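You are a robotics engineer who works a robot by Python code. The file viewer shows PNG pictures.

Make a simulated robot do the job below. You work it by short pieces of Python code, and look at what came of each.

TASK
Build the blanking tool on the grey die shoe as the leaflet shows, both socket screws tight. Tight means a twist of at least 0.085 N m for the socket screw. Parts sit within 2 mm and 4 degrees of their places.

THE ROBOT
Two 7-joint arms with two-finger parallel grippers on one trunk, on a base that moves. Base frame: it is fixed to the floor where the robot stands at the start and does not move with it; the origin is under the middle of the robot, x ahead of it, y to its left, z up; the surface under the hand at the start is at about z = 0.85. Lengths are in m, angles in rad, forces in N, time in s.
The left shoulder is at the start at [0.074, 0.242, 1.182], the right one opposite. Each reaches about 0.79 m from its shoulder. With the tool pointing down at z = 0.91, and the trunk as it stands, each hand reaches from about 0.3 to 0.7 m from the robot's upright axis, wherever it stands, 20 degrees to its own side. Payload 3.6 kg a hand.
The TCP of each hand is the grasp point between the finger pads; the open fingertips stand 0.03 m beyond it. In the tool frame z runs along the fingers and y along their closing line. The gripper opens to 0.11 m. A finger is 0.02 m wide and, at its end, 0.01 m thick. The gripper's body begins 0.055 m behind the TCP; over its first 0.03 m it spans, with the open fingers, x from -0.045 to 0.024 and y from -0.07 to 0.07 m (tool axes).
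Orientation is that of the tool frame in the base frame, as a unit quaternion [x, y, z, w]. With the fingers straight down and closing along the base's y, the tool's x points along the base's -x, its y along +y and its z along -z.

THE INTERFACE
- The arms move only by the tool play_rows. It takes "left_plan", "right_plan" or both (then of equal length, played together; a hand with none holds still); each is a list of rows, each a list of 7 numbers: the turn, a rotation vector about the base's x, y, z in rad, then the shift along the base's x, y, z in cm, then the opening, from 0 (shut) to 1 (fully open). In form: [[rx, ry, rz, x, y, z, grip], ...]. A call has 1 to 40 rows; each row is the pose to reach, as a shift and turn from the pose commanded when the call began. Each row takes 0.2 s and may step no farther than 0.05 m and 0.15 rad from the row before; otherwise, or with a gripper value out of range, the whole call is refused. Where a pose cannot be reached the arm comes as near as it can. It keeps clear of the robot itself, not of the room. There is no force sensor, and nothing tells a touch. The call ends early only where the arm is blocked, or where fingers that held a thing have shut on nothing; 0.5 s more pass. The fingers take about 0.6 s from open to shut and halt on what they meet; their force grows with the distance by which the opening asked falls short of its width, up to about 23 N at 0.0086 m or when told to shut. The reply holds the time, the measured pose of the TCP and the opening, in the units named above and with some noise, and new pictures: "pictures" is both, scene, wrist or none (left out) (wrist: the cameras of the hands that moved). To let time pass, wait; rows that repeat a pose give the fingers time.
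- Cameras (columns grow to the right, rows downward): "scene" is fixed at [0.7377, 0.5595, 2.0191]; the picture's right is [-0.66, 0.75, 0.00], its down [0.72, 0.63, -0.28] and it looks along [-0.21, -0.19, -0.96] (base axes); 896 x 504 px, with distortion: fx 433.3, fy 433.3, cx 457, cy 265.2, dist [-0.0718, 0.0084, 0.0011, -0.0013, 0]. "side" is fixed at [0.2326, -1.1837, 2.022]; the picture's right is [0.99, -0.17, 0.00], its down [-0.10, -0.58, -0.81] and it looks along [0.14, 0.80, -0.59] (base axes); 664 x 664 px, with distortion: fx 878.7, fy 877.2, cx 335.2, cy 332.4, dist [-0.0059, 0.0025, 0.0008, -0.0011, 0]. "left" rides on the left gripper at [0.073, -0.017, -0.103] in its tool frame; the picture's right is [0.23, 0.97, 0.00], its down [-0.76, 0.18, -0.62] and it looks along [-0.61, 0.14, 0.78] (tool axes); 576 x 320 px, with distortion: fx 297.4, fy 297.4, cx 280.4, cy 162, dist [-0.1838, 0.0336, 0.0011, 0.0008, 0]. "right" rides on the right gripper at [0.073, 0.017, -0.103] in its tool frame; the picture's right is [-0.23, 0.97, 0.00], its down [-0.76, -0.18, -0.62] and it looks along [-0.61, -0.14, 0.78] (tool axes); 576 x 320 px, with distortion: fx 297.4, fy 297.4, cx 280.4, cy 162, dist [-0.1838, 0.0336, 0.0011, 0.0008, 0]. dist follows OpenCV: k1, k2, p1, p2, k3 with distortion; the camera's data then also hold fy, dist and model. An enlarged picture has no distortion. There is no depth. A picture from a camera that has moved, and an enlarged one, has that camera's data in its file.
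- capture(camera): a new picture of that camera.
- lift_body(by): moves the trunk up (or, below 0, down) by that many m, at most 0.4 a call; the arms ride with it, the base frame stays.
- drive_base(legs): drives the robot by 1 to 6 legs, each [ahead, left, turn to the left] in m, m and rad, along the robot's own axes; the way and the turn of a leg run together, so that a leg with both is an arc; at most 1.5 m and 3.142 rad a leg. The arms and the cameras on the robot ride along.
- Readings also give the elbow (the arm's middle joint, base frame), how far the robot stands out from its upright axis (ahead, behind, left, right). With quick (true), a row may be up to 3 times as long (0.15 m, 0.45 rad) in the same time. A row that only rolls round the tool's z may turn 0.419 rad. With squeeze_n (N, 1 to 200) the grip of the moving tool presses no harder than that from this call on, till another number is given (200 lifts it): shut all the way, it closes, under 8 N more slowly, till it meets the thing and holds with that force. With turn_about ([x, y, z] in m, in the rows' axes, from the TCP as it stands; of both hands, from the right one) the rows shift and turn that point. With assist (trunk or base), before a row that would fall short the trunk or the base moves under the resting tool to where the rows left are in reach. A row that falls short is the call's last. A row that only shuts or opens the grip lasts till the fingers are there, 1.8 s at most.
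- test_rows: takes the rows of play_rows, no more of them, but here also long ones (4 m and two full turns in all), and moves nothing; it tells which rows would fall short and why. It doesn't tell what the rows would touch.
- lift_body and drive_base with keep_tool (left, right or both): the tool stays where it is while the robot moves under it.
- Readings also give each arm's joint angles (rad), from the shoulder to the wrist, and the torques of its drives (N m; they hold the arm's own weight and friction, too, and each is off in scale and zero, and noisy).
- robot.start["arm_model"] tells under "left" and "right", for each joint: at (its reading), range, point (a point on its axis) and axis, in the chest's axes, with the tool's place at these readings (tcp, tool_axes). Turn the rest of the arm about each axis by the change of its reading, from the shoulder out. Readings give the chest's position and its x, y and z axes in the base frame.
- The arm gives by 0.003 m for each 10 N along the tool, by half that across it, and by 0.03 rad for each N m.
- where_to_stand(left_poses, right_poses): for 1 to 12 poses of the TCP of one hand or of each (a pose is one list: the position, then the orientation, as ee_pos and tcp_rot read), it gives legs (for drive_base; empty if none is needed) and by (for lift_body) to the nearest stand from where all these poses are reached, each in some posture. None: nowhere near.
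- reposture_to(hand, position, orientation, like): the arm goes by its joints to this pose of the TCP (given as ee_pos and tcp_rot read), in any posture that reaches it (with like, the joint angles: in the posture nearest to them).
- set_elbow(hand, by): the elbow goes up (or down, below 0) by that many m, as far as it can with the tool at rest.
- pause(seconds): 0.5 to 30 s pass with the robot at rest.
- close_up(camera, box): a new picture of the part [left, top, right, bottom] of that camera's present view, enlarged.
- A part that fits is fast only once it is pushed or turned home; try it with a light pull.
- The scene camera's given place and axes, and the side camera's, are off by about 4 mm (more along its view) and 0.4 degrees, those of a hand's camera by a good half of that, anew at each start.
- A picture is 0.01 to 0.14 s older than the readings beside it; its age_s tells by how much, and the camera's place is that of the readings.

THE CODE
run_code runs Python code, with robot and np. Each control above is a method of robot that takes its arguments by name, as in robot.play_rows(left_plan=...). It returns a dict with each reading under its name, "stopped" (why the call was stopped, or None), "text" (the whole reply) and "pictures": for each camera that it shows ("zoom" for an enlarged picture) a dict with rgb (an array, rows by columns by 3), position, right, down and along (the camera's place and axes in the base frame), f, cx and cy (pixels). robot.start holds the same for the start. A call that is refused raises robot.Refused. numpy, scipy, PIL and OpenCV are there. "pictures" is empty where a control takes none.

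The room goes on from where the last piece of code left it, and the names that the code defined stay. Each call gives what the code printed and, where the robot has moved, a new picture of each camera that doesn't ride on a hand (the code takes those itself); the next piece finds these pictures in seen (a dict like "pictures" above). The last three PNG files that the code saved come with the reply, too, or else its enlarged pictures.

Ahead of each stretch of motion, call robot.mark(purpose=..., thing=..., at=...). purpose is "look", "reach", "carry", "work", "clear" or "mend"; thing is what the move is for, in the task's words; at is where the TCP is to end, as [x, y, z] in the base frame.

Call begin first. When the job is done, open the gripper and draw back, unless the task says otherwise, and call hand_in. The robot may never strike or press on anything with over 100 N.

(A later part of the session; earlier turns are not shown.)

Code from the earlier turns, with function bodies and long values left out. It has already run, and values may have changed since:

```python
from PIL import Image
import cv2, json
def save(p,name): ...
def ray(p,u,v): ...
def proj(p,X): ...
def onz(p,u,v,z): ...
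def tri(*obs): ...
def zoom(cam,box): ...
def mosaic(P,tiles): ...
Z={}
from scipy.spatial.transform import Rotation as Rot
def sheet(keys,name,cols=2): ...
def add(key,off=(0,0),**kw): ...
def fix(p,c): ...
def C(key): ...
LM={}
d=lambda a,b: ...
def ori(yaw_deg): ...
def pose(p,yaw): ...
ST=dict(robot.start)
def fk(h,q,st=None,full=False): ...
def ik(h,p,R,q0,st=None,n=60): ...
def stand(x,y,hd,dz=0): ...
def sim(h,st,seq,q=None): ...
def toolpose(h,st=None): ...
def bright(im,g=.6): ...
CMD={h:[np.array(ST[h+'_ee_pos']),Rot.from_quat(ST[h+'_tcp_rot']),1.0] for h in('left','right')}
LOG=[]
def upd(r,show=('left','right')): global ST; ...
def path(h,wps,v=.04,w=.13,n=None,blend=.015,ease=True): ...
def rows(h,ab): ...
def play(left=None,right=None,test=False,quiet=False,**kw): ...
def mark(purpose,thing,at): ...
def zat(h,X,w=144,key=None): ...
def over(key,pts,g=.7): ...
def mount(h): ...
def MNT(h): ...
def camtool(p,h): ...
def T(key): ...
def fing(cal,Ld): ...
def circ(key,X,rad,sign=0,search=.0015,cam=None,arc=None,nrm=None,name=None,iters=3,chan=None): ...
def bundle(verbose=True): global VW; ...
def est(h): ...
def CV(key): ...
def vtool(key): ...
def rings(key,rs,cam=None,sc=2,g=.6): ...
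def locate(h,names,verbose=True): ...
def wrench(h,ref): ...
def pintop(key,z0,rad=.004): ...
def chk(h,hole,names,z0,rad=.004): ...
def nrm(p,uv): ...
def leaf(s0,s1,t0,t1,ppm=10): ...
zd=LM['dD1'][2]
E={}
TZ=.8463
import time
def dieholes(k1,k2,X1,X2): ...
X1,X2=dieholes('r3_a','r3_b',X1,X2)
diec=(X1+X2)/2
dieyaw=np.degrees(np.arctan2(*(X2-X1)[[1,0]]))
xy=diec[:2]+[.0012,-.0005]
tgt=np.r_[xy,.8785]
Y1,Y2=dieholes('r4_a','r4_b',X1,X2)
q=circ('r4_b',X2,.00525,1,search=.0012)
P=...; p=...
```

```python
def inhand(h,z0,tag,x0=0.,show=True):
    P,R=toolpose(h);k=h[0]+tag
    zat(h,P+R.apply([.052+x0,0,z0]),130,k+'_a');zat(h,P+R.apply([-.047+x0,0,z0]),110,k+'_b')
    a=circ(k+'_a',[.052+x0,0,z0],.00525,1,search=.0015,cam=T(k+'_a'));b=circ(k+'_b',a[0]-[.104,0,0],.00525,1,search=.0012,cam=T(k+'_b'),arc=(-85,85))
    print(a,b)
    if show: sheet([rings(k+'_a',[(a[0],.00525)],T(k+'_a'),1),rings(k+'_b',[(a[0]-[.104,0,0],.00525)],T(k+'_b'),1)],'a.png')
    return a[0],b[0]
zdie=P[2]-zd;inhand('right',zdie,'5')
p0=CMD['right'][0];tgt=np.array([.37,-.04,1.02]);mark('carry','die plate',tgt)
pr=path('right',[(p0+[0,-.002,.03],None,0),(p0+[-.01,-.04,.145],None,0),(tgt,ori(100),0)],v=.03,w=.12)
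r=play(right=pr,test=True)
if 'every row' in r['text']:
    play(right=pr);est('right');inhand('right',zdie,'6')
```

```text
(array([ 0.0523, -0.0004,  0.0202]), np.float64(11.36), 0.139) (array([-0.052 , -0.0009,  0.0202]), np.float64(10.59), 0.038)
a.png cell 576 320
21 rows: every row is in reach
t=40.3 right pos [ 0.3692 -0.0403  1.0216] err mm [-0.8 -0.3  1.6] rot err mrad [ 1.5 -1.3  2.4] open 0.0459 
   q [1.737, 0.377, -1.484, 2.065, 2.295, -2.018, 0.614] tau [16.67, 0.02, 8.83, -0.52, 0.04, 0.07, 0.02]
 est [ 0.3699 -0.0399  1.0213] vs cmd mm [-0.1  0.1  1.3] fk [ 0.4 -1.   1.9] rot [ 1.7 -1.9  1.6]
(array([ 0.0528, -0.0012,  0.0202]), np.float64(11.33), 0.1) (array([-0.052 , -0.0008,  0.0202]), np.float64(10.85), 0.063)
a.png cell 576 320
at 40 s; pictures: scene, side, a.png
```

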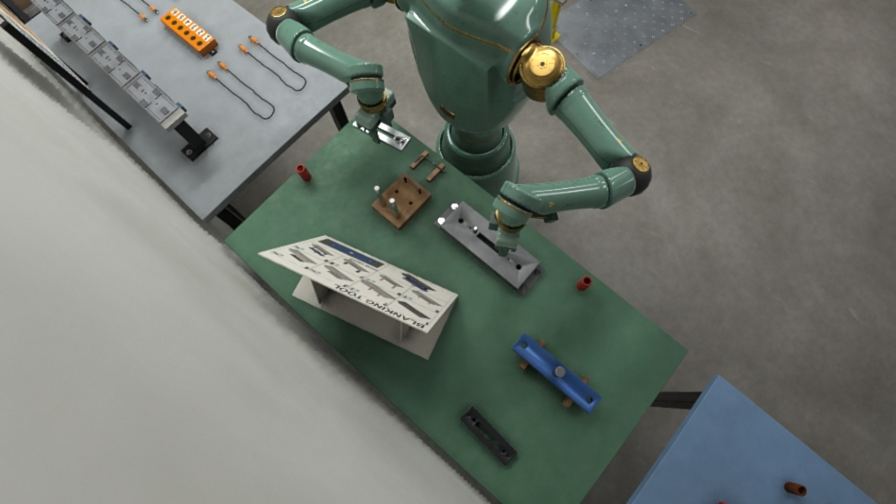

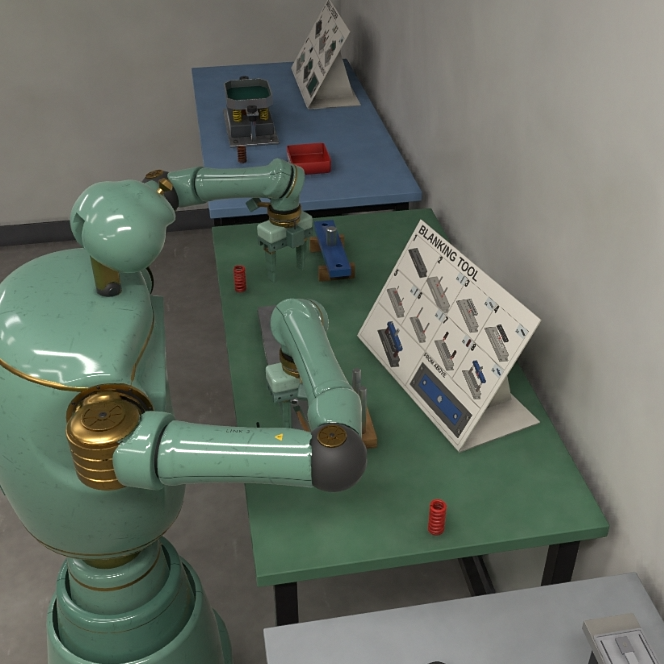

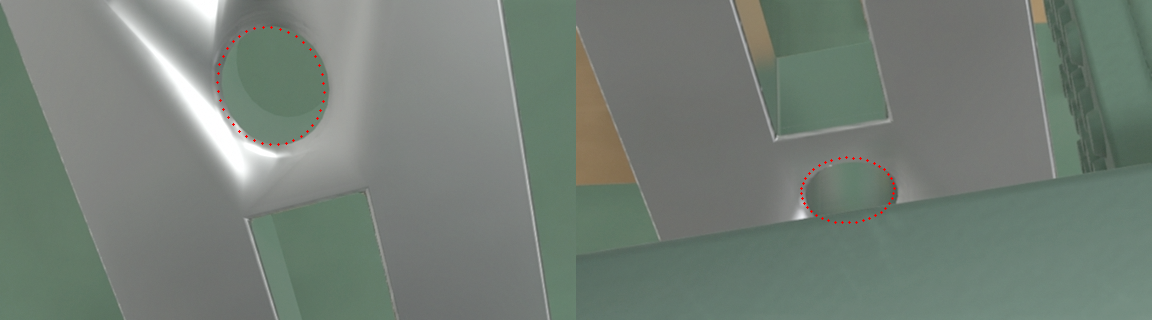

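```python
def drive(legs,**kw):
    b0=np.array(ST['robot x, y, heading'])
    r=robot.drive_base(legs=legs,**kw);b1=np.array(r['robot x, y, heading']);Rz=Rot.from_euler('z',b1[2]-b0[2])
    for h in CMD:
        if kw.get('keep_tool') not in (h,'both'):
            CMD[h][0]=Rz.apply(CMD[h][0]-np.r_[b0[:2],0])+np.r_[b1[:2],0];CMD[h][1]=Rz*CMD[h][1]
    upd(r);print(b1,r['chest position']);return r
mark('carry','die plate',[.405,.295,1.02])
r=drive([[-.008,.467,-.349]]);est('right');est('left');
```

```text
t=43.8 left pos [0.5865 0.7174 1.0508] err mm [-3.2  4.1  0.8] rot err mrad [ 1.5 -1.3  1.7] open 0.0647 
   q [1.386, 1.398, -1.0, 2.011, 2.447, -2.279, 0.38] tau [9.2, 3.98, 5.8, -0.02, -0.06, -0.05, 0.03]
t=43.8 right pos [0.4068 0.3013 1.0217] err mm [-2.9  1.5  1.7] rot err mrad [ 2.6 -3.1  2.5] open 0.0459 
   q [1.737, 0.377, -1.484, 2.063, 2.295, -2.016, 0.614] tau [15.72, 0.56, 9.18, -0.28, 0.04, 0.0, 0.06]
[ 0.0725  0.4645 -0.343 ] [0.1228, 0.4453, 1.1836]
 est [0.4071 0.3009 1.0221] vs cmd mm [-2.7  1.1  2.1] fk [-3.3  1.1  1.4] rot [ 2.4 -2.7  1.8]
 est [0.5861 0.7171 1.0509] vs cmd mm [-3.6  3.7  0.9] fk [-4.3  2.8  0.8] rot [ 1.7 -1.   1.1]
at 44 s; pictures: scene, side
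```

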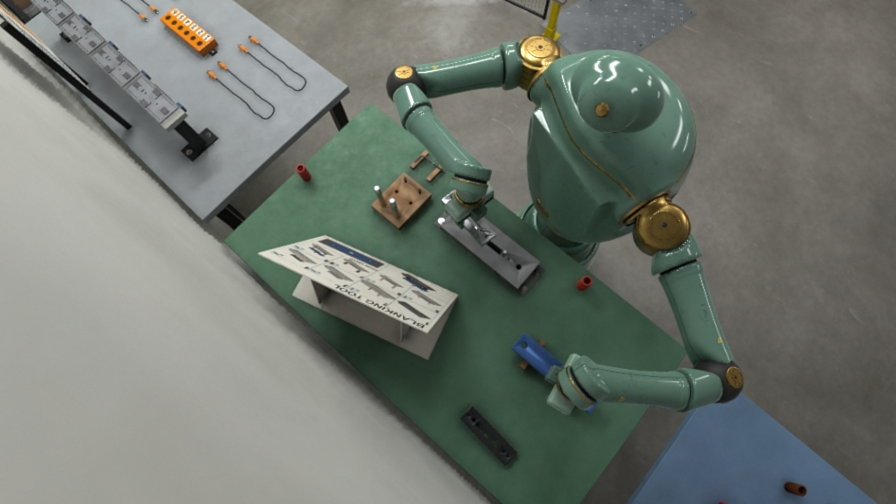

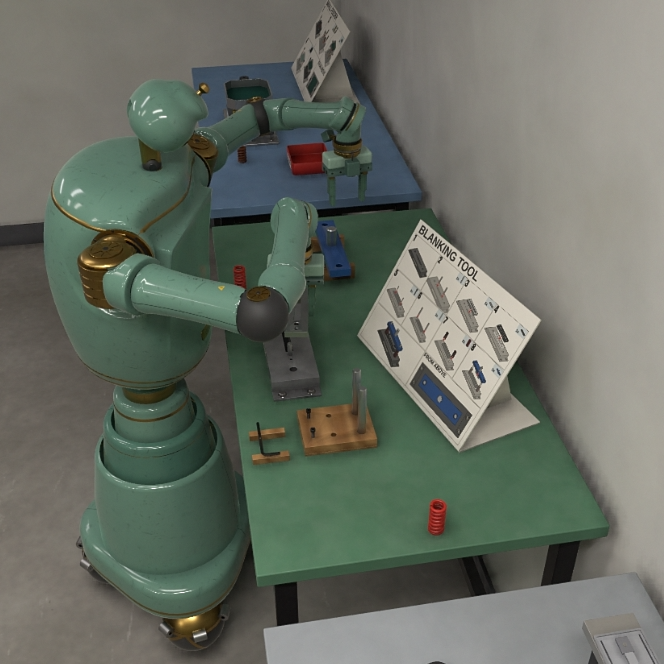

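```python
for h in CMD: CMD[h][0]=CMD[h][0]+[-.0033,.0013,0]
def drive(legs,**kw):
    c0=np.array(ST['chest position']);a0=np.arctan2(ST['chest axes'][0][1],ST['chest axes'][0][0])
    r=robot.drive_base(legs=legs,**kw);c1=np.array(r['chest position']);Rz=Rot.from_euler('z',np.arctan2(r['chest axes'][0][1],r['chest axes'][0][0])-a0)
    for h in CMD:
        if kw.get('keep_tool') not in (h,'both'):
            CMD[h][0]=Rz.apply(CMD[h][0]-np.r_[c0[:2],0])+np.r_[c1[:2],0];CMD[h][1]=Rz*CMD[h][1]
    upd(r);print(r['robot x, y, heading'],r['chest position']);return r
p=robot.capture(camera='right')['pictures']['right'];p2=robot.capture(camera='left')['pictures']['left']
LM['tDR']=LM['DR']+[0,0,.03];LM['tDL']=LM['DL']+[0,0,.03]
Z['r7_f']=p;Z['l7b_f']=p2
Z['r7_a']=zoom('right',[110,0,470,200])
sheet([over('r7_f',['cLN','cLF','cRN','cRF','tDR','tDL','PL','sprL']),over('l7b_f',['tS1','tS2','bR','shank','PL','cLF','cLN']),over('r7_a',['cLN','cLF','cRN','cRF','tDR','tDL','PL'])],'a.png')
GM=(1,-2,1)
for k in('r5','r6'):
    print(circ(k+'_a',[.052,0,zdie],.00525,1,search=.001,cam=T(k+'_a'),chan=GM),circ(k+'_b',[-.052,0,zdie],.00525,1,search=.001,cam=T(k+'_b'),chan=GM,arc=(-85,85)))
Image.fromarray(np.vstack([np.hstack([cv2.resize(bright(Z[k+s]['rgb'][:,150:430]),None,fx=2,fy=2,interpolation=cv2.INTER_CUBIC) for s in('_a','_b')]) for k in('r5','r6')])).save('b.png')
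```

```text
a.png cell 576 320
(array([ 0.0527, -0.0007,  0.0202]), np.float64(10.36), 0.067) (array([-0.0521, -0.0008,  0.0202]), np.float64(10.41), 0.044)
(array([ 0.0528, -0.0007,  0.0202]), np.float64(10.53), 0.013) (array([-0.0519, -0.0009,  0.0202]), np.float64(10.41), 0.042)
at 44 s; pictures: a.png, b.png
```

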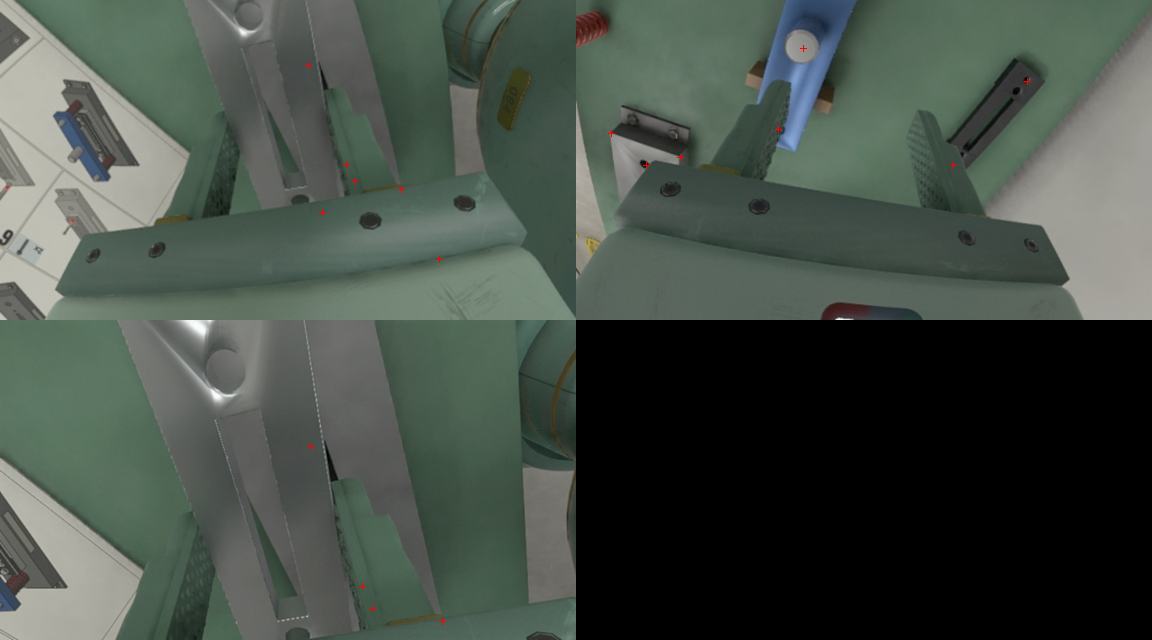

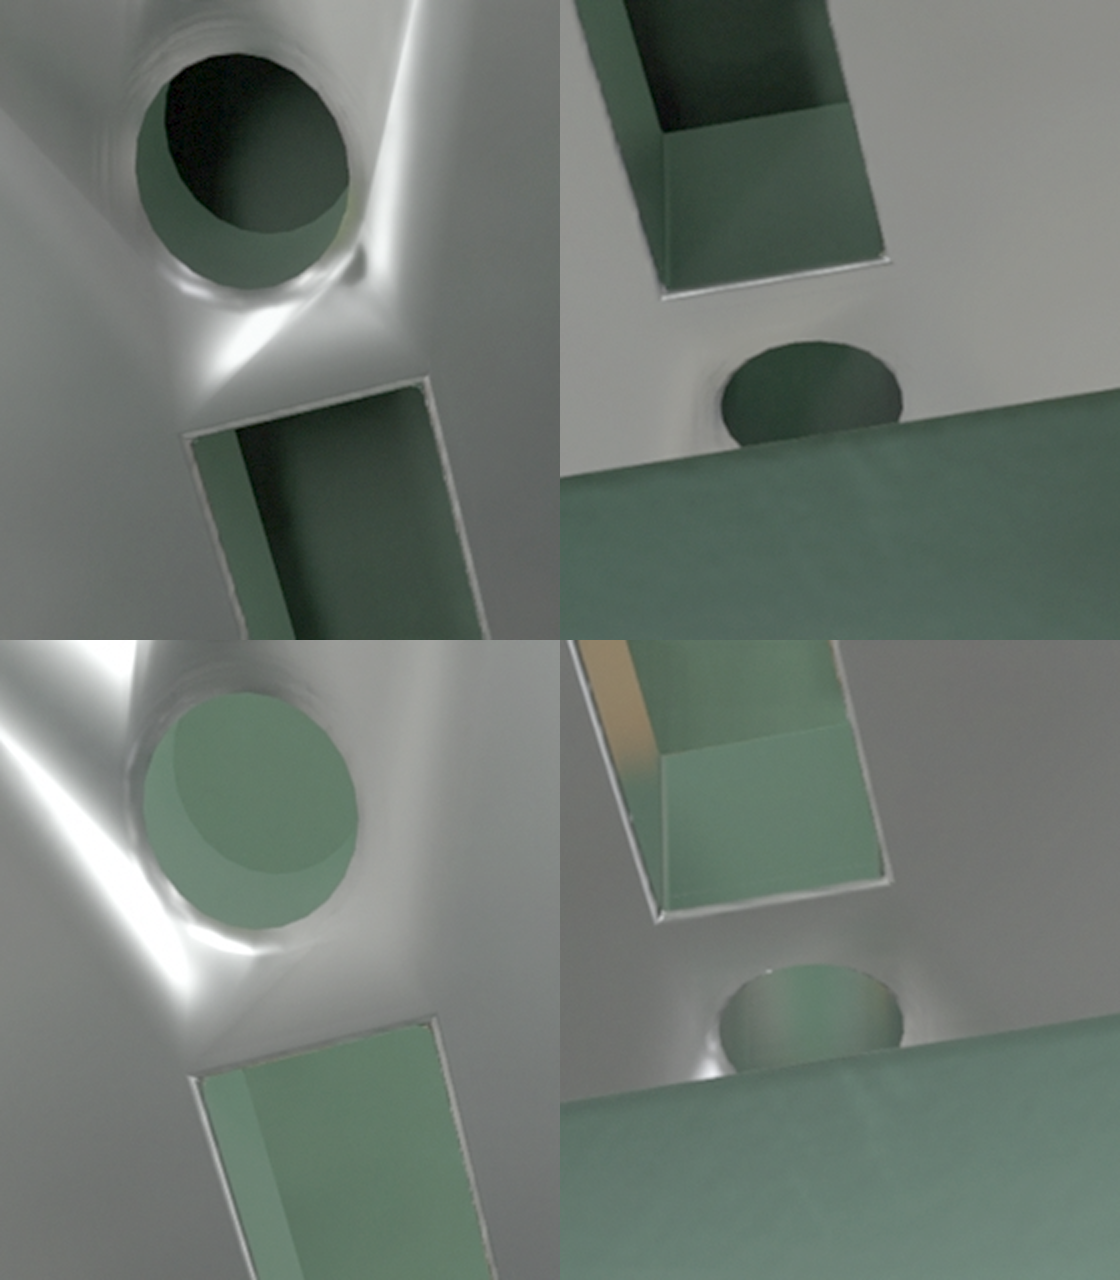

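```python
SC=(LM['DR']+LM['DL'])/2;SYAW=np.degrees(np.arctan2(*(LM['PL']-LM['PR'])[[1,0]]));print(SC,SYAW)
def strpose():
    Z['c_str2']=zoom('scene',[415,395,565,479]);E={}
    for n,uv,rd in(('S1',(323,119),.0033),('D1',(350,147.5),.00525),('D2',(523.5,332),.00525),('S2',(552,362),.0033)):
        q=circ('c_str2',onz(C('c_str2'),*uv,TZ+.012),rd,1,search=.001);E[n]=q[0];print(n,q)
    return E,sum(E.values())/4,np.degrees(np.arctan2(*(E['S2']+E['D2']-E['S1']-E['D1'])[[1,0]]))-180
ES,strc,stryaw=strpose();print(strc,stryaw)
HA,HB=np.array([.0529,-.0006,.0194]),np.array([-.0511,-.0008,.0194])
Rg=ori(SYAW+.1);tgt=np.r_[(SC-Rg.apply((HA+HB)/2))[:2],.946]
pr=path('right',[(tgt+[0,0,.03],Rg,0),(tgt,None,0)],n=10)
pl=path('left',[(np.r_[strc[:2],1.0],ori(stryaw),.58),(np.r_[strc[:2],.92],None,.58)],n=10)
r=play(pl,pr,test=True)
if 'every row' in r['text']:
    mark('carry','die plate',tgt);play(pl,pr);P,R=est('right');est('left')
    zat('right',P+R.apply(HA),110,'r8_a');zat('right',P+R.apply(HB+[.02,0,0]),130,'r8_b');Z['r8_f']=robot.capture(camera='right')['pictures']['right']
    Z['l8_f']=robot.capture(camera='left')['pictures']['left']
    zat('side',SC+[0,0,.035],110,'s_t')
    sheet([over('r8_a',['tDR']),over('r8_b',['tDL','DL']),over('r8_f',['cLN','cLF']),over('l8_f',ES.values())],'a.png');Image.fromarray(over('s_t',['tDR',P+R.apply(HA)])).save('b.png')
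```

```text
[0.3899 0.3634 0.8785] 90.33065496302333
S1 (array([0.7707, 0.6176, 0.8583]), np.float64(6.21), 0.111)
D1 (array([0.7719, 0.6344, 0.8583]), np.float64(9.86), 0.108)
D2 (array([0.7796, 0.7387, 0.8583]), np.float64(10.45), 0.083)
S2 (array([0.7809, 0.7558, 0.8583]), np.float64(6.54), 0.096)
[0.7758 0.6866 0.8583] -94.22159138101723
10 rows: every row is in reach
t=46.5 left pos [0.7766 0.6888 0.9223] err mm [0.8 2.2 2.3] rot err mrad [-2.8  0.1  3. ] open 0.0647 
   q [1.264, 0.761, -0.852, 0.972, 1.787, -2.082, -0.529] tau [16.56, 4.78, 4.41, 2.66, 0.05, -0.03, 0.05]
t=46.5 right pos [0.3891 0.3666 0.9478] err mm [-0.1  2.3  1.8] rot err mrad [ 1.4 -1.4  1. ] open 0.0459 
   q [1.541, 0.187, -1.557, 2.035, 2.063, -1.997, 0.581] tau [15.42, -0.94, 9.17, 1.58, 0.11, 0.0, 0.0]
 est [0.389  0.3663 0.9482] vs cmd mm [-0.2  2.1  2.2] fk [-0.4  1.5  2.1] rot [ 2.3 -1.4 -0.1]
 est [0.7767 0.6884 0.9222] vs cmd mm [1.  1.7 2.2] fk [-0.1  2.7  2.1] rot [-2.5  0.6  3.7]
a.png cell 576 320
at 46 s; pictures: scene, side, a.png, b.png
```

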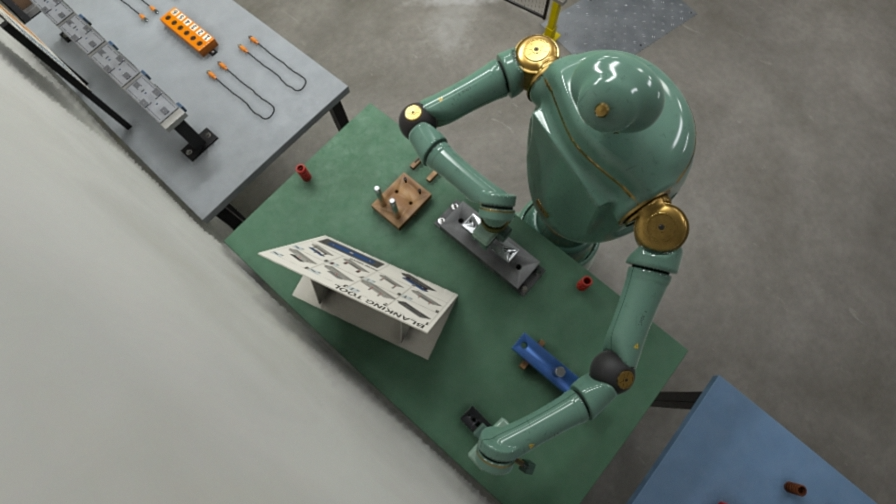

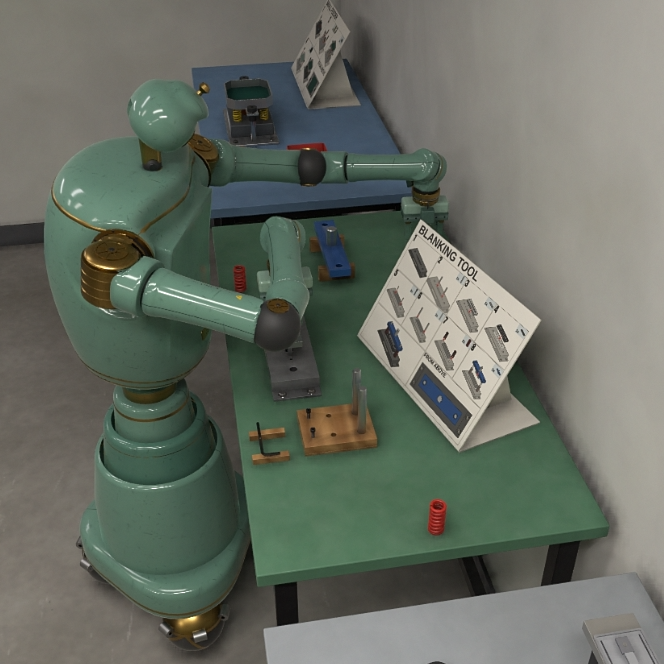

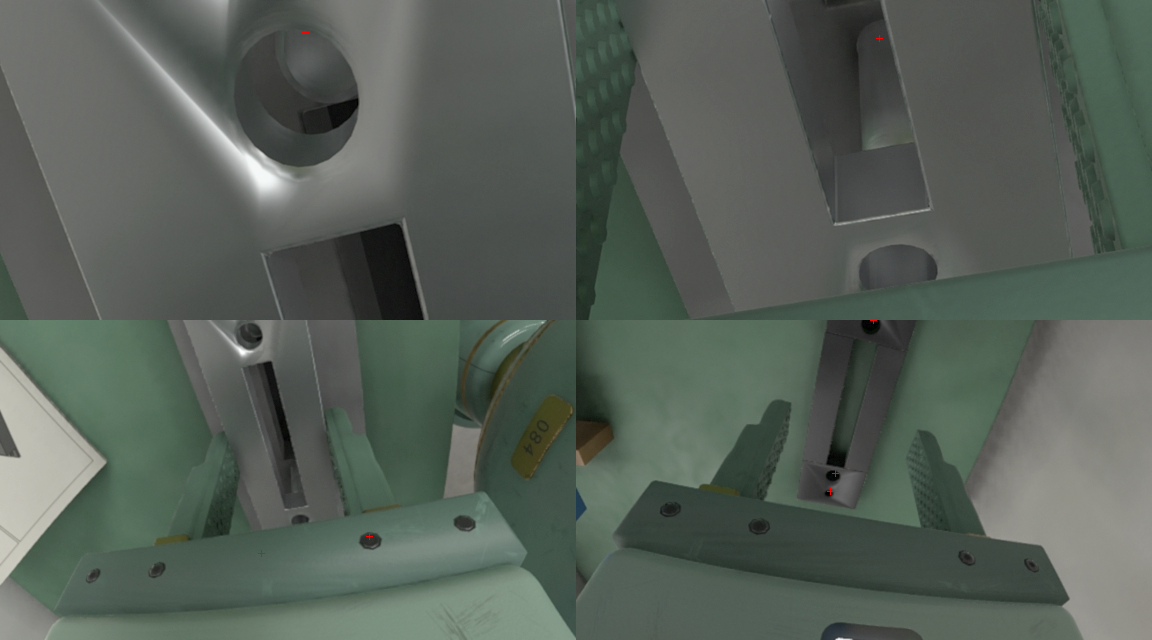

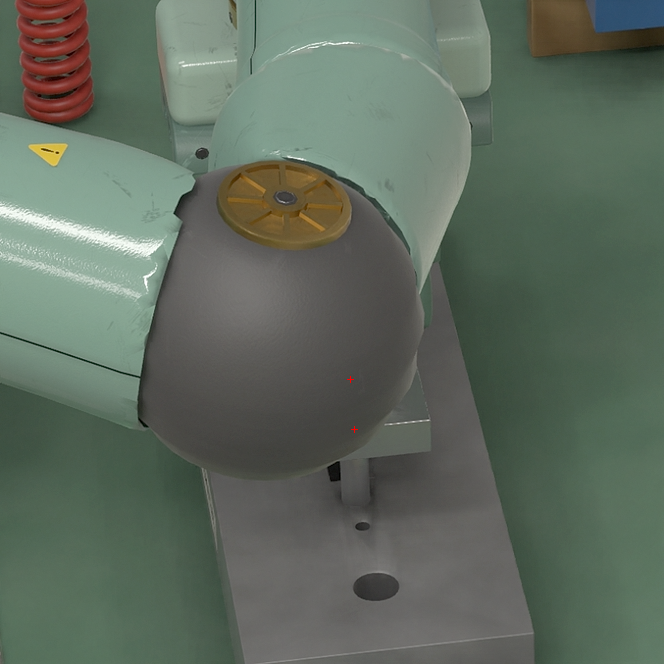

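```python
zt=P[2]-.9085
g0=onz(T('r8_a'),320,53,zt);A=circ('r8_a',g0,.004,0,search=.0005,cam=T('r8_a'),arc=(140,290));print(g0,A)
B=onz(T('r8_b'),886-576,42,zt+.03);print(B)
zat('scene',SC+[0,0,.04],150,'c_8')
for Hh in(HA,HB,HA+[.017,0,0],HB-[.017,0,0]):
    X=P+R.apply(Hh);print(X,circ('c_8',X,.00525 if abs(Hh[0])<.06 else .0033,1,search=.003,iters=4))
def big(im,box,sc=3): return cv2.resize(im[box[1]:box[3],box[0]:box[2]],None,fx=sc,fy=sc,interpolation=cv2.INTER_CUBIC)
a=rings('r8_a',[(A[0],.004),(A[0]+[0,0,.003],.005),(HA,.00525),(HA+[0,0,.014],.00525)],T('r8_a'),3)[0:600,600:1200]
b=rings('r8_b',[(B,.005),(B-[0,0,.024],.005)],T('r8_b'),3)[0:600,600:1200]
Image.fromarray(np.hstack([a,b])).save('a.png');Image.fromarray(over('c_8',[P+R.apply(HA),P+R.apply(HB),'PL','PR'])).save('b.png')
```

```text
[ 0.0529 -0.0001  0.0397] (array([0.0533, 0.0006, 0.0397]), np.float64(9.85), 0.018)
[-0.0497  0.0001  0.0697]
[0.39   0.3135 0.9287] (array([0.3921, 0.3121, 0.9287]), np.float64(12.99), 0.28)
[0.3894 0.4175 0.9289] (array([0.3906, 0.4151, 0.9289]), np.float64(10.35), 0.117)
[0.3901 0.2965 0.9287] (array([0.3915, 0.2942, 0.9287]), np.float64(7.05), 0.132)
[0.3893 0.4345 0.929 ] (array([0.3884, 0.436 , 0.929 ]), np.float64(6.33), 0.304)
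at 46 s; pictures: a.png, b.png
```

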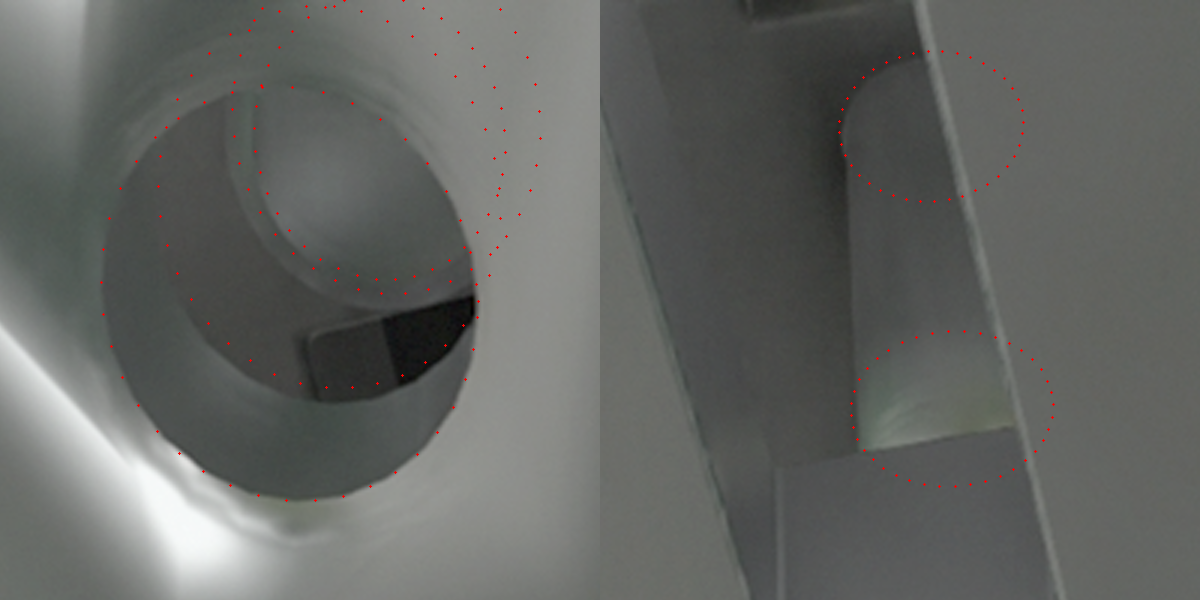

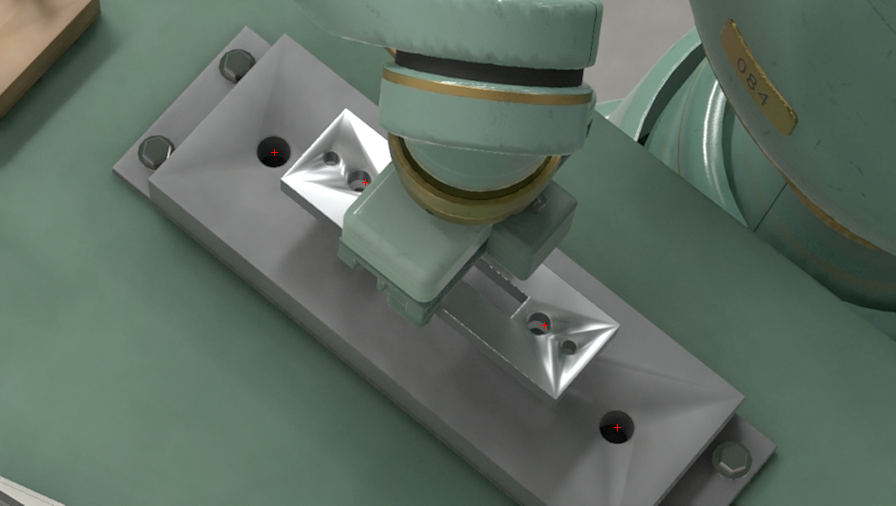

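```python
ref=ST;xy=CMD['right'][0][:2]+[-.0011,0];tgt=np.r_[xy,.9415];mark('carry','die plate',tgt)
play(right=path('right',[(tgt,None,0)],n=2));P,R=est('right')
def platecheck(h,tag):
    P,R=toolpose(h);k=h[0]+tag;zt=P[2]-.9085
    zat(h,P+R.apply(HA),110,k+'_a');zat(h,P+R.apply(HB+[.02,0,0]),130,k+'_b')
    A=np.r_[HA[:2],zt];B=np.r_[HB[:2],zt]
    a=rings(k+'_a',[(A,.004),(HA,.00525)],T(k+'_a'),3,.5)[0:700,550:1250]
    b=rings(k+'_b',[(B+[0,0,.005],.005),(B+[0,0,.016],.005)],T(k+'_b'),3,.5)[0:700,550:1250]
    Image.fromarray(np.hstack([a,b])).save('a.png')
platecheck('right','9')
```

```text
t=47.2 right pos [0.3906 0.3647 0.9425] err mm [2.5 0.4 1. ] rot err mrad [ 1.4 -1.4  1. ] open 0.0459 
   q [1.527, 0.188, -1.564, 2.033, 2.042, -1.991, 0.576] tau [15.56, -1.43, 9.12, 1.21, 0.19, 0.01, 0.0]
 est [0.3907 0.365  0.9414] vs cmd mm [ 2.6  0.7 -0.1] fk [0.7 1.5 0.7] rot [ 0.8 -1.1  0.5]
at 47 s; pictures: scene, side, a.png
```

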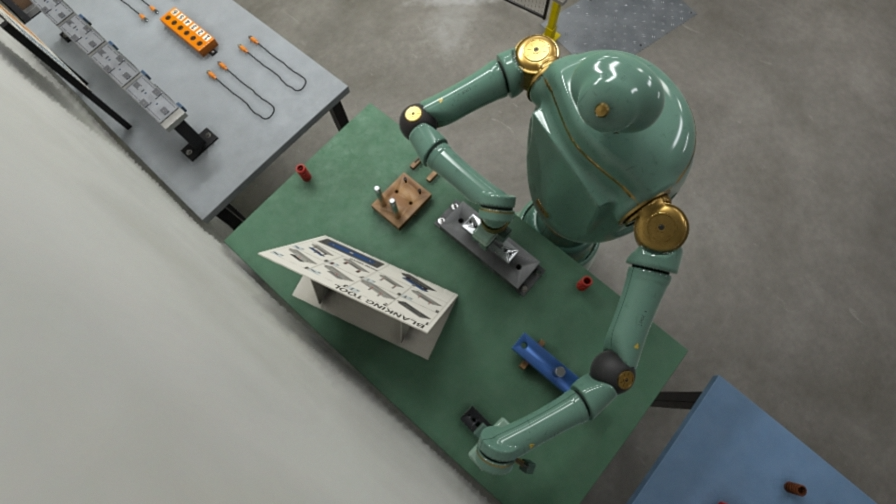

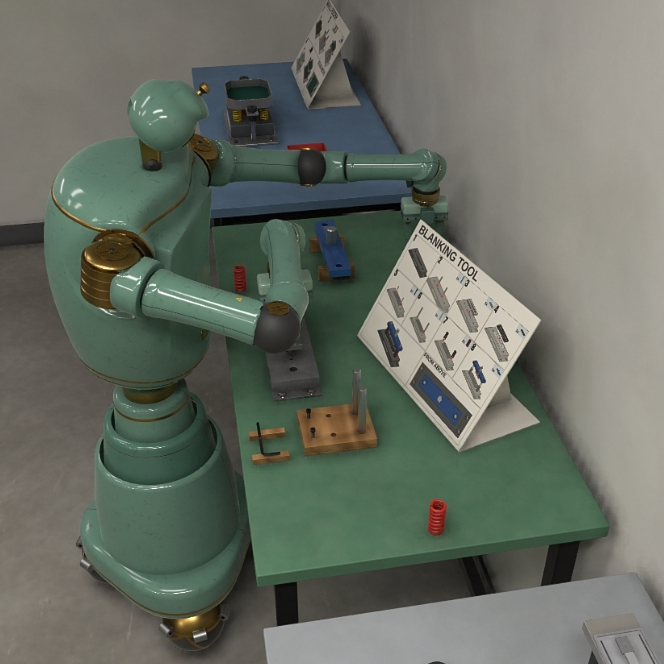

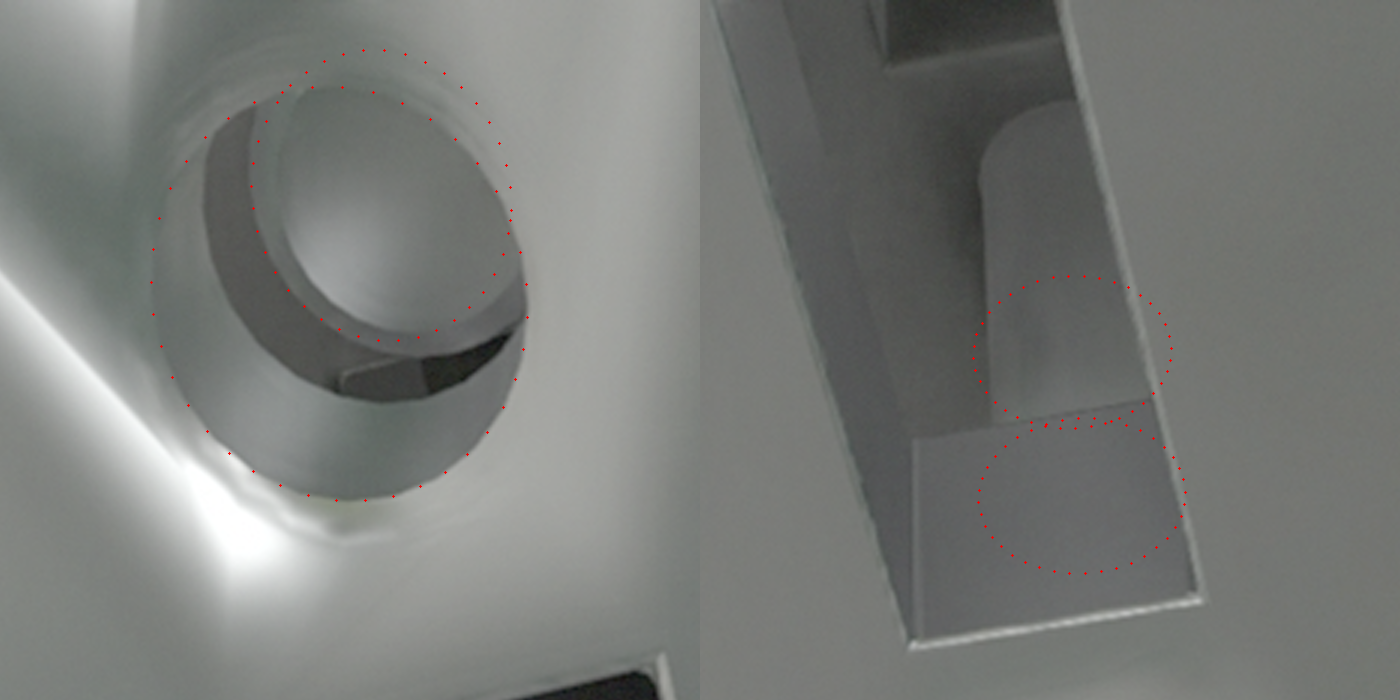

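```python
xy=CMD['right'][0][:2]+[-.0009,-.0001];tgt=np.r_[xy,.929];mark('carry','die plate',tgt)
play(right=[(np.r_[xy,zz],Rg,0) for zz in(.9408,.9385,.934,.929)]);P,R=est('right');wrench('right',ref)
platecheck('right','9');print(ST['robot x, y, heading'],ST['chest position'],ST['left_ee_pos'],[ (l['chest position'],l['left_ee_pos']) for l in LOG[-4:]])
```

```text
t=48.4 right pos [0.3879 0.3658 0.9316] err mm [0.7 1.6 2.6] rot err mrad [ 2.8 -2.8  1. ] open 0.0459 
   q [1.497, 0.194, -1.578, 2.035, 2.002, -1.983, 0.569] tau [14.54, -0.81, 8.25, 2.07, 0.45, 0.2, -0.04]
 est [0.3881 0.3653 0.9312] vs cmd mm [0.9 1.1 2.2] fk [-0.2  1.   2. ] rot [ 2.3 -3.  -0.8]
 force exerted ~ [-2.  -0.2 -1.9]
[0.0725, 0.4642, -0.343] [0.1235, 0.4458, 1.1844] [0.7767, 0.6888, 0.9221] [([0.1228, 0.4453, 1.1836], [0.5865, 0.7174, 1.0508]), ([0.1232, 0.4455, 1.1835], [0.7766, 0.6888, 0.9223]), ([0.1233, 0.4454, 1.1835], [0.7765, 0.6888, 0.9222]), ([0.1235, 0.4458, 1.1844], [0.7767, 0.6888, 0.9221])]
at 48 s; pictures: scene, side, a.png
```

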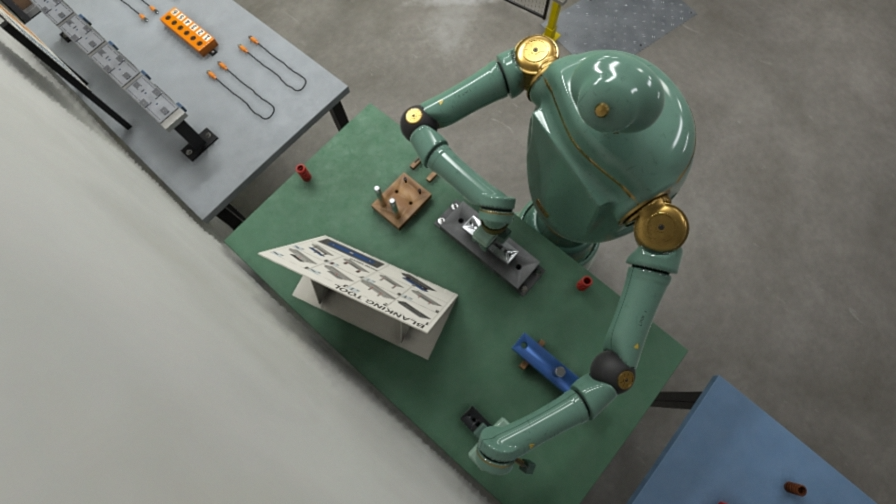

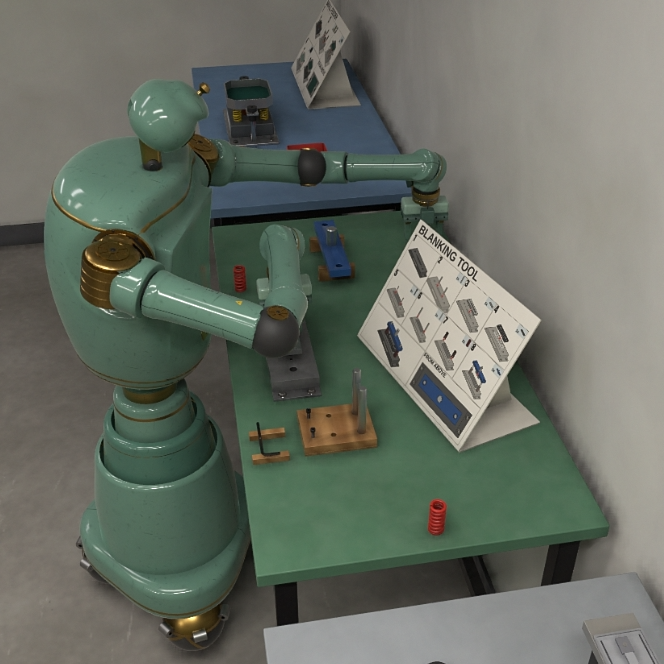

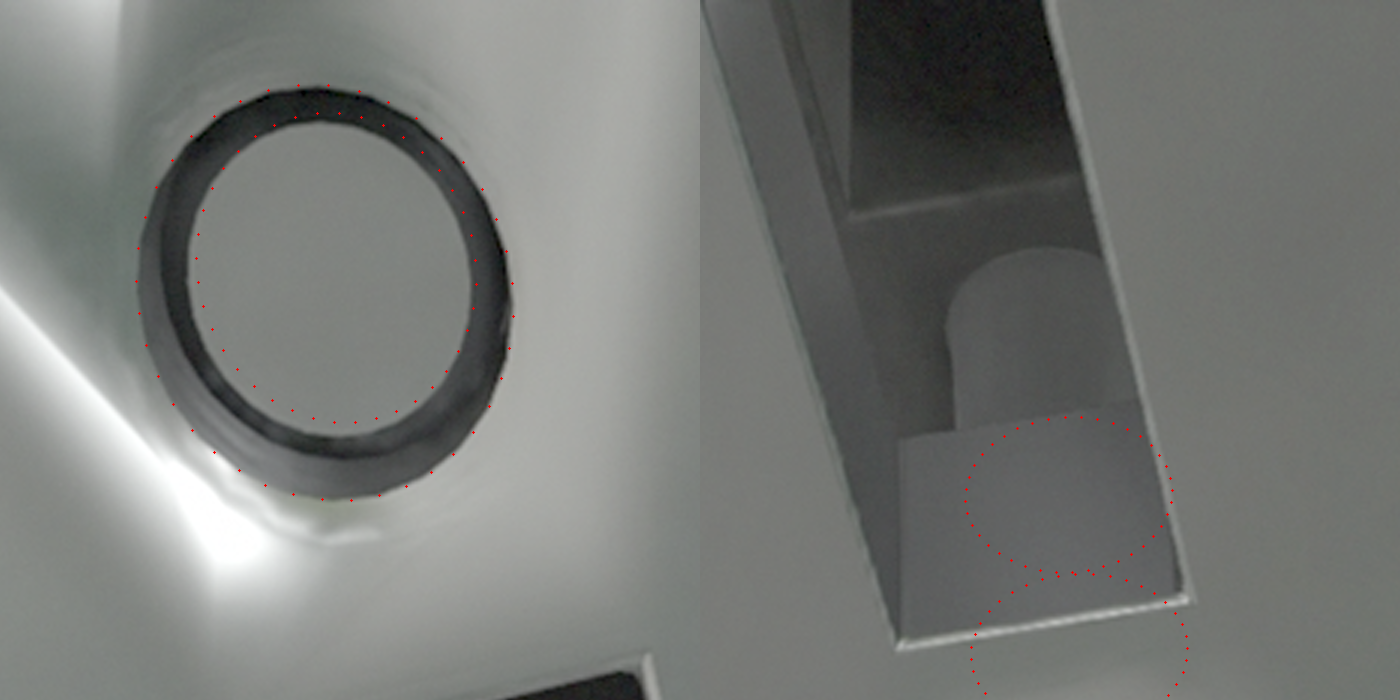

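```python
xy=xy+[.0003,0];tgt=np.r_[xy,.907];mark('carry','die plate',tgt)
play(right=path('right',[(tgt,None,0)],n=5));P,R=est('right');wrench('right',ref)
Z['r_f']=robot.capture(camera='right')['pictures']['right']
zat('left',ES['D2']-[0,.01,0],150,'l9_a');zat('left',ES['D1'],130,'l9_b');zat('side',SC+[0,-.05,.015],80,'s_t')
sheet([Z['r_f']['rgb'],Z['s_t']['rgb'][200:520,44:620],over('l9_a',ES.values(),.55),over('l9_b',ES.values(),.55)],'a.png')
```

```text
t=49.5 right pos [0.3898 0.3661 0.9116] err mm [2.3 1.9 4.6] rot err mrad [4.2 1.4 1. ] open 0.0459 
   q [1.452, 0.195, -1.597, 2.014, 1.943, -1.967, 0.541] tau [13.22, -0.22, 6.61, 1.15, 0.06, -0.23, -0.01]
 est [0.3892 0.3654 0.9121] vs cmd mm [1.7 1.2 5.1] fk [1.  0.8 5.5] rot [2.5 0.6 0.6]
 force exerted ~ [-0.1 -1.  -8.3]
a.png cell 576 320
at 50 s; pictures: scene, side, a.png
```

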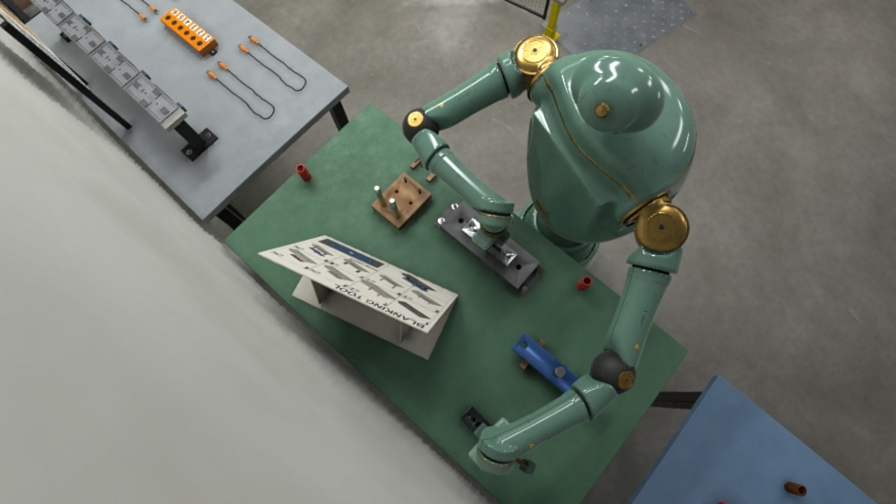

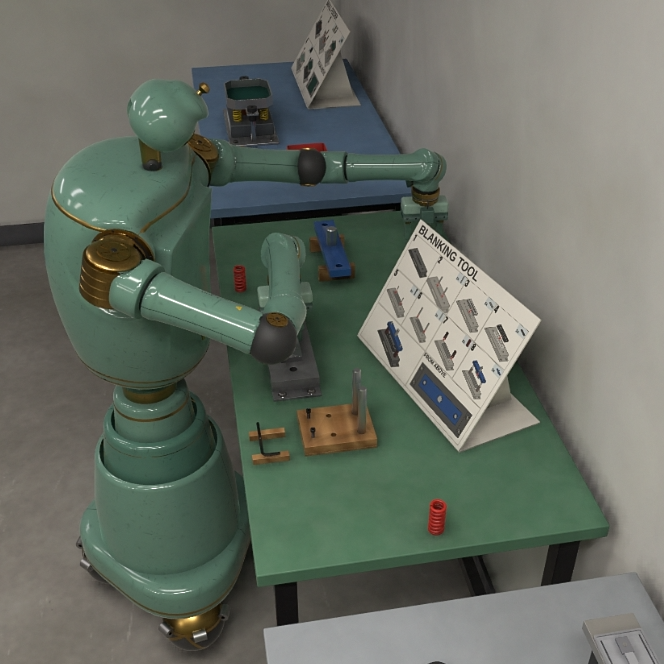

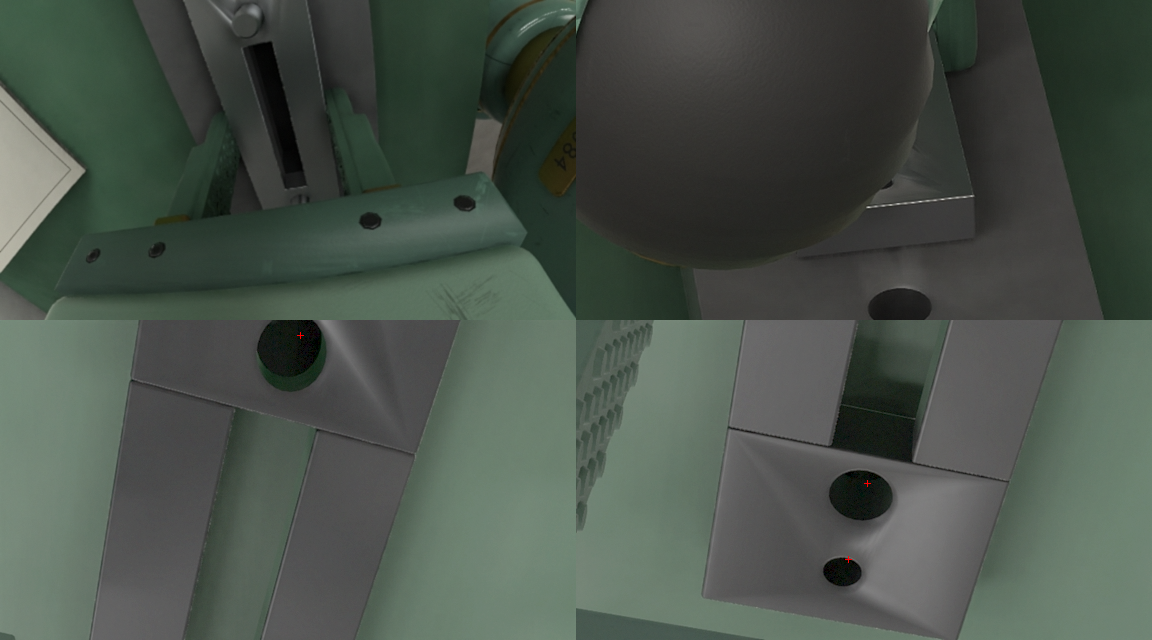

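```python
zs=TZ+.012
a=circ('l9_a',onz(C('l9_a'),291,33,zs),.00525,1,search=.001,chan=(1,0,0),arc=(150,390));b=circ('l9_b',onz(C('l9_b'),861-576,495-320,zs),.00525,1,search=.001,chan=(1,0,0));print(a,b,np.linalg.norm(a[0]-b[0]))
sc_=(a[0]+b[0])/2;sy_=np.degrees(np.arctan2(*(a[0]-b[0])[[1,0]]))-180;print(sc_,sy_,strc,stryaw)
OFF=np.array([-.0006,.0012,0])   # readings minus world, near the shoe
mark('clear','die plate',np.r_[xy,.911])
play(right=[(np.r_[xy,.910],Rg,.52),(np.r_[xy,.911],Rg,.55)],quiet=True)
tr=np.r_[LM['scrR'][:2],.965]+OFF
pr=path('right',[(np.r_[xy,.97],None,.55),([.39,.25,1.0],ori(35),.4),(tr+[0,.06,.03],ori(0),.25),(tr,None,.22)],v=.035,w=.2)
tl=np.r_[sc_[:2]-[.0008,.0015],.897]
pl=path('left',[(tl,ori(sy_-.15),.56)],n=len(pr))
print(len(pr),max(np.linalg.norm((pr[i+1][1]*pr[i][1].inv()).as_rotvec()) for i in range(len(pr)-1)))
pr=path('right',[(np.r_[xy,.97],None,.55),([.39,.25,1.0],ori(35),.4),(tr+[0,.06,.03],ori(0),.25),(tr,None,.22)],v=.04,w=.145)
pl=path('left',[(tl,ori(sy_-.15),.56)],n=len(pr))
r=play(pl,pr,test=True)
if 'every row' in r['text']:
    mark('reach','stripper plate',tl);play(pl,pr);P,R=est('left');est('right')
    zat('left',a[0],130,'l9_c');zat('left',b[0],130,'l9_d')
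    print(circ('l9_c',a[0],.00525,1,search=.0015,chan=(1,0,0),arc=(150,390)),circ('l9_d',b[0],.00525,1,search=.0015,chan=(1,0,0)))
    zat('right',LM['scrR']+[.01,.025,0],260,'r20_a');zat('side',SC+[0,0,.015],110,'s_t')
    sheet([over('l9_c',[a[0]]),over('l9_d',[b[0]]),over('r20_a',['scrR','scrL','kRN','kLN']),over('s_t',['tDR','tDL'])[190:510,44:620]],'a.png')
```

```text
(array([0.7788, 0.7362, 0.8583]), np.float64(10.51), 0.022) (array([0.7711, 0.6317, 0.8583]), np.float64(10.5), 0.02) 0.10481461501241517
[0.775  0.684  0.8583] -94.20307729456673 [0.7758 0.6866 0.8583] -94.22159138101723
14 0.19936794357479043
16 rows: every row is in reach
t=54.5 left pos [0.7758 0.6837 0.8985] err mm [1.6 1.2 1.5] rot err mrad [-2.8  0.1  5.3] open 0.0616 
   q [1.227, 0.738, -0.852, 0.949, 1.737, -2.014, -0.569] tau [16.39, 5.0, 4.45, 2.49, -0.03, -0.06, 0.04]
t=54.5 right pos [0.4029 0.0583 0.9692] err mm [2.  1.5 4.2] rot err mrad [-2. -6.  8.] open 0.0248 
   q [1.738, 1.021, -1.667, 1.998, 2.1, -1.798, 1.194] tau [12.68, -0.41, 6.83, -0.31, 0.06, 0.04, 0.08]
 est [0.7754 0.6845 0.8982] vs cmd mm [1.2 2.  1.2] fk [0.7 0.5 1.3] rot [-2.6  0.3  6.1]
 est [0.4031 0.0582 0.9689] vs cmd mm [2.2 1.4 3.9] fk [2.  0.9 3.4] rot [-2.8 -5.9  5.2]
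(array([0.7781, 0.7385, 0.8583]), np.float64(10.47), 0.018) (array([0.7707, 0.6314, 0.8583]), np.float64(10.46), 0.202)
a.png cell 576 320
at 55 s; pictures: scene, side, a.png
```

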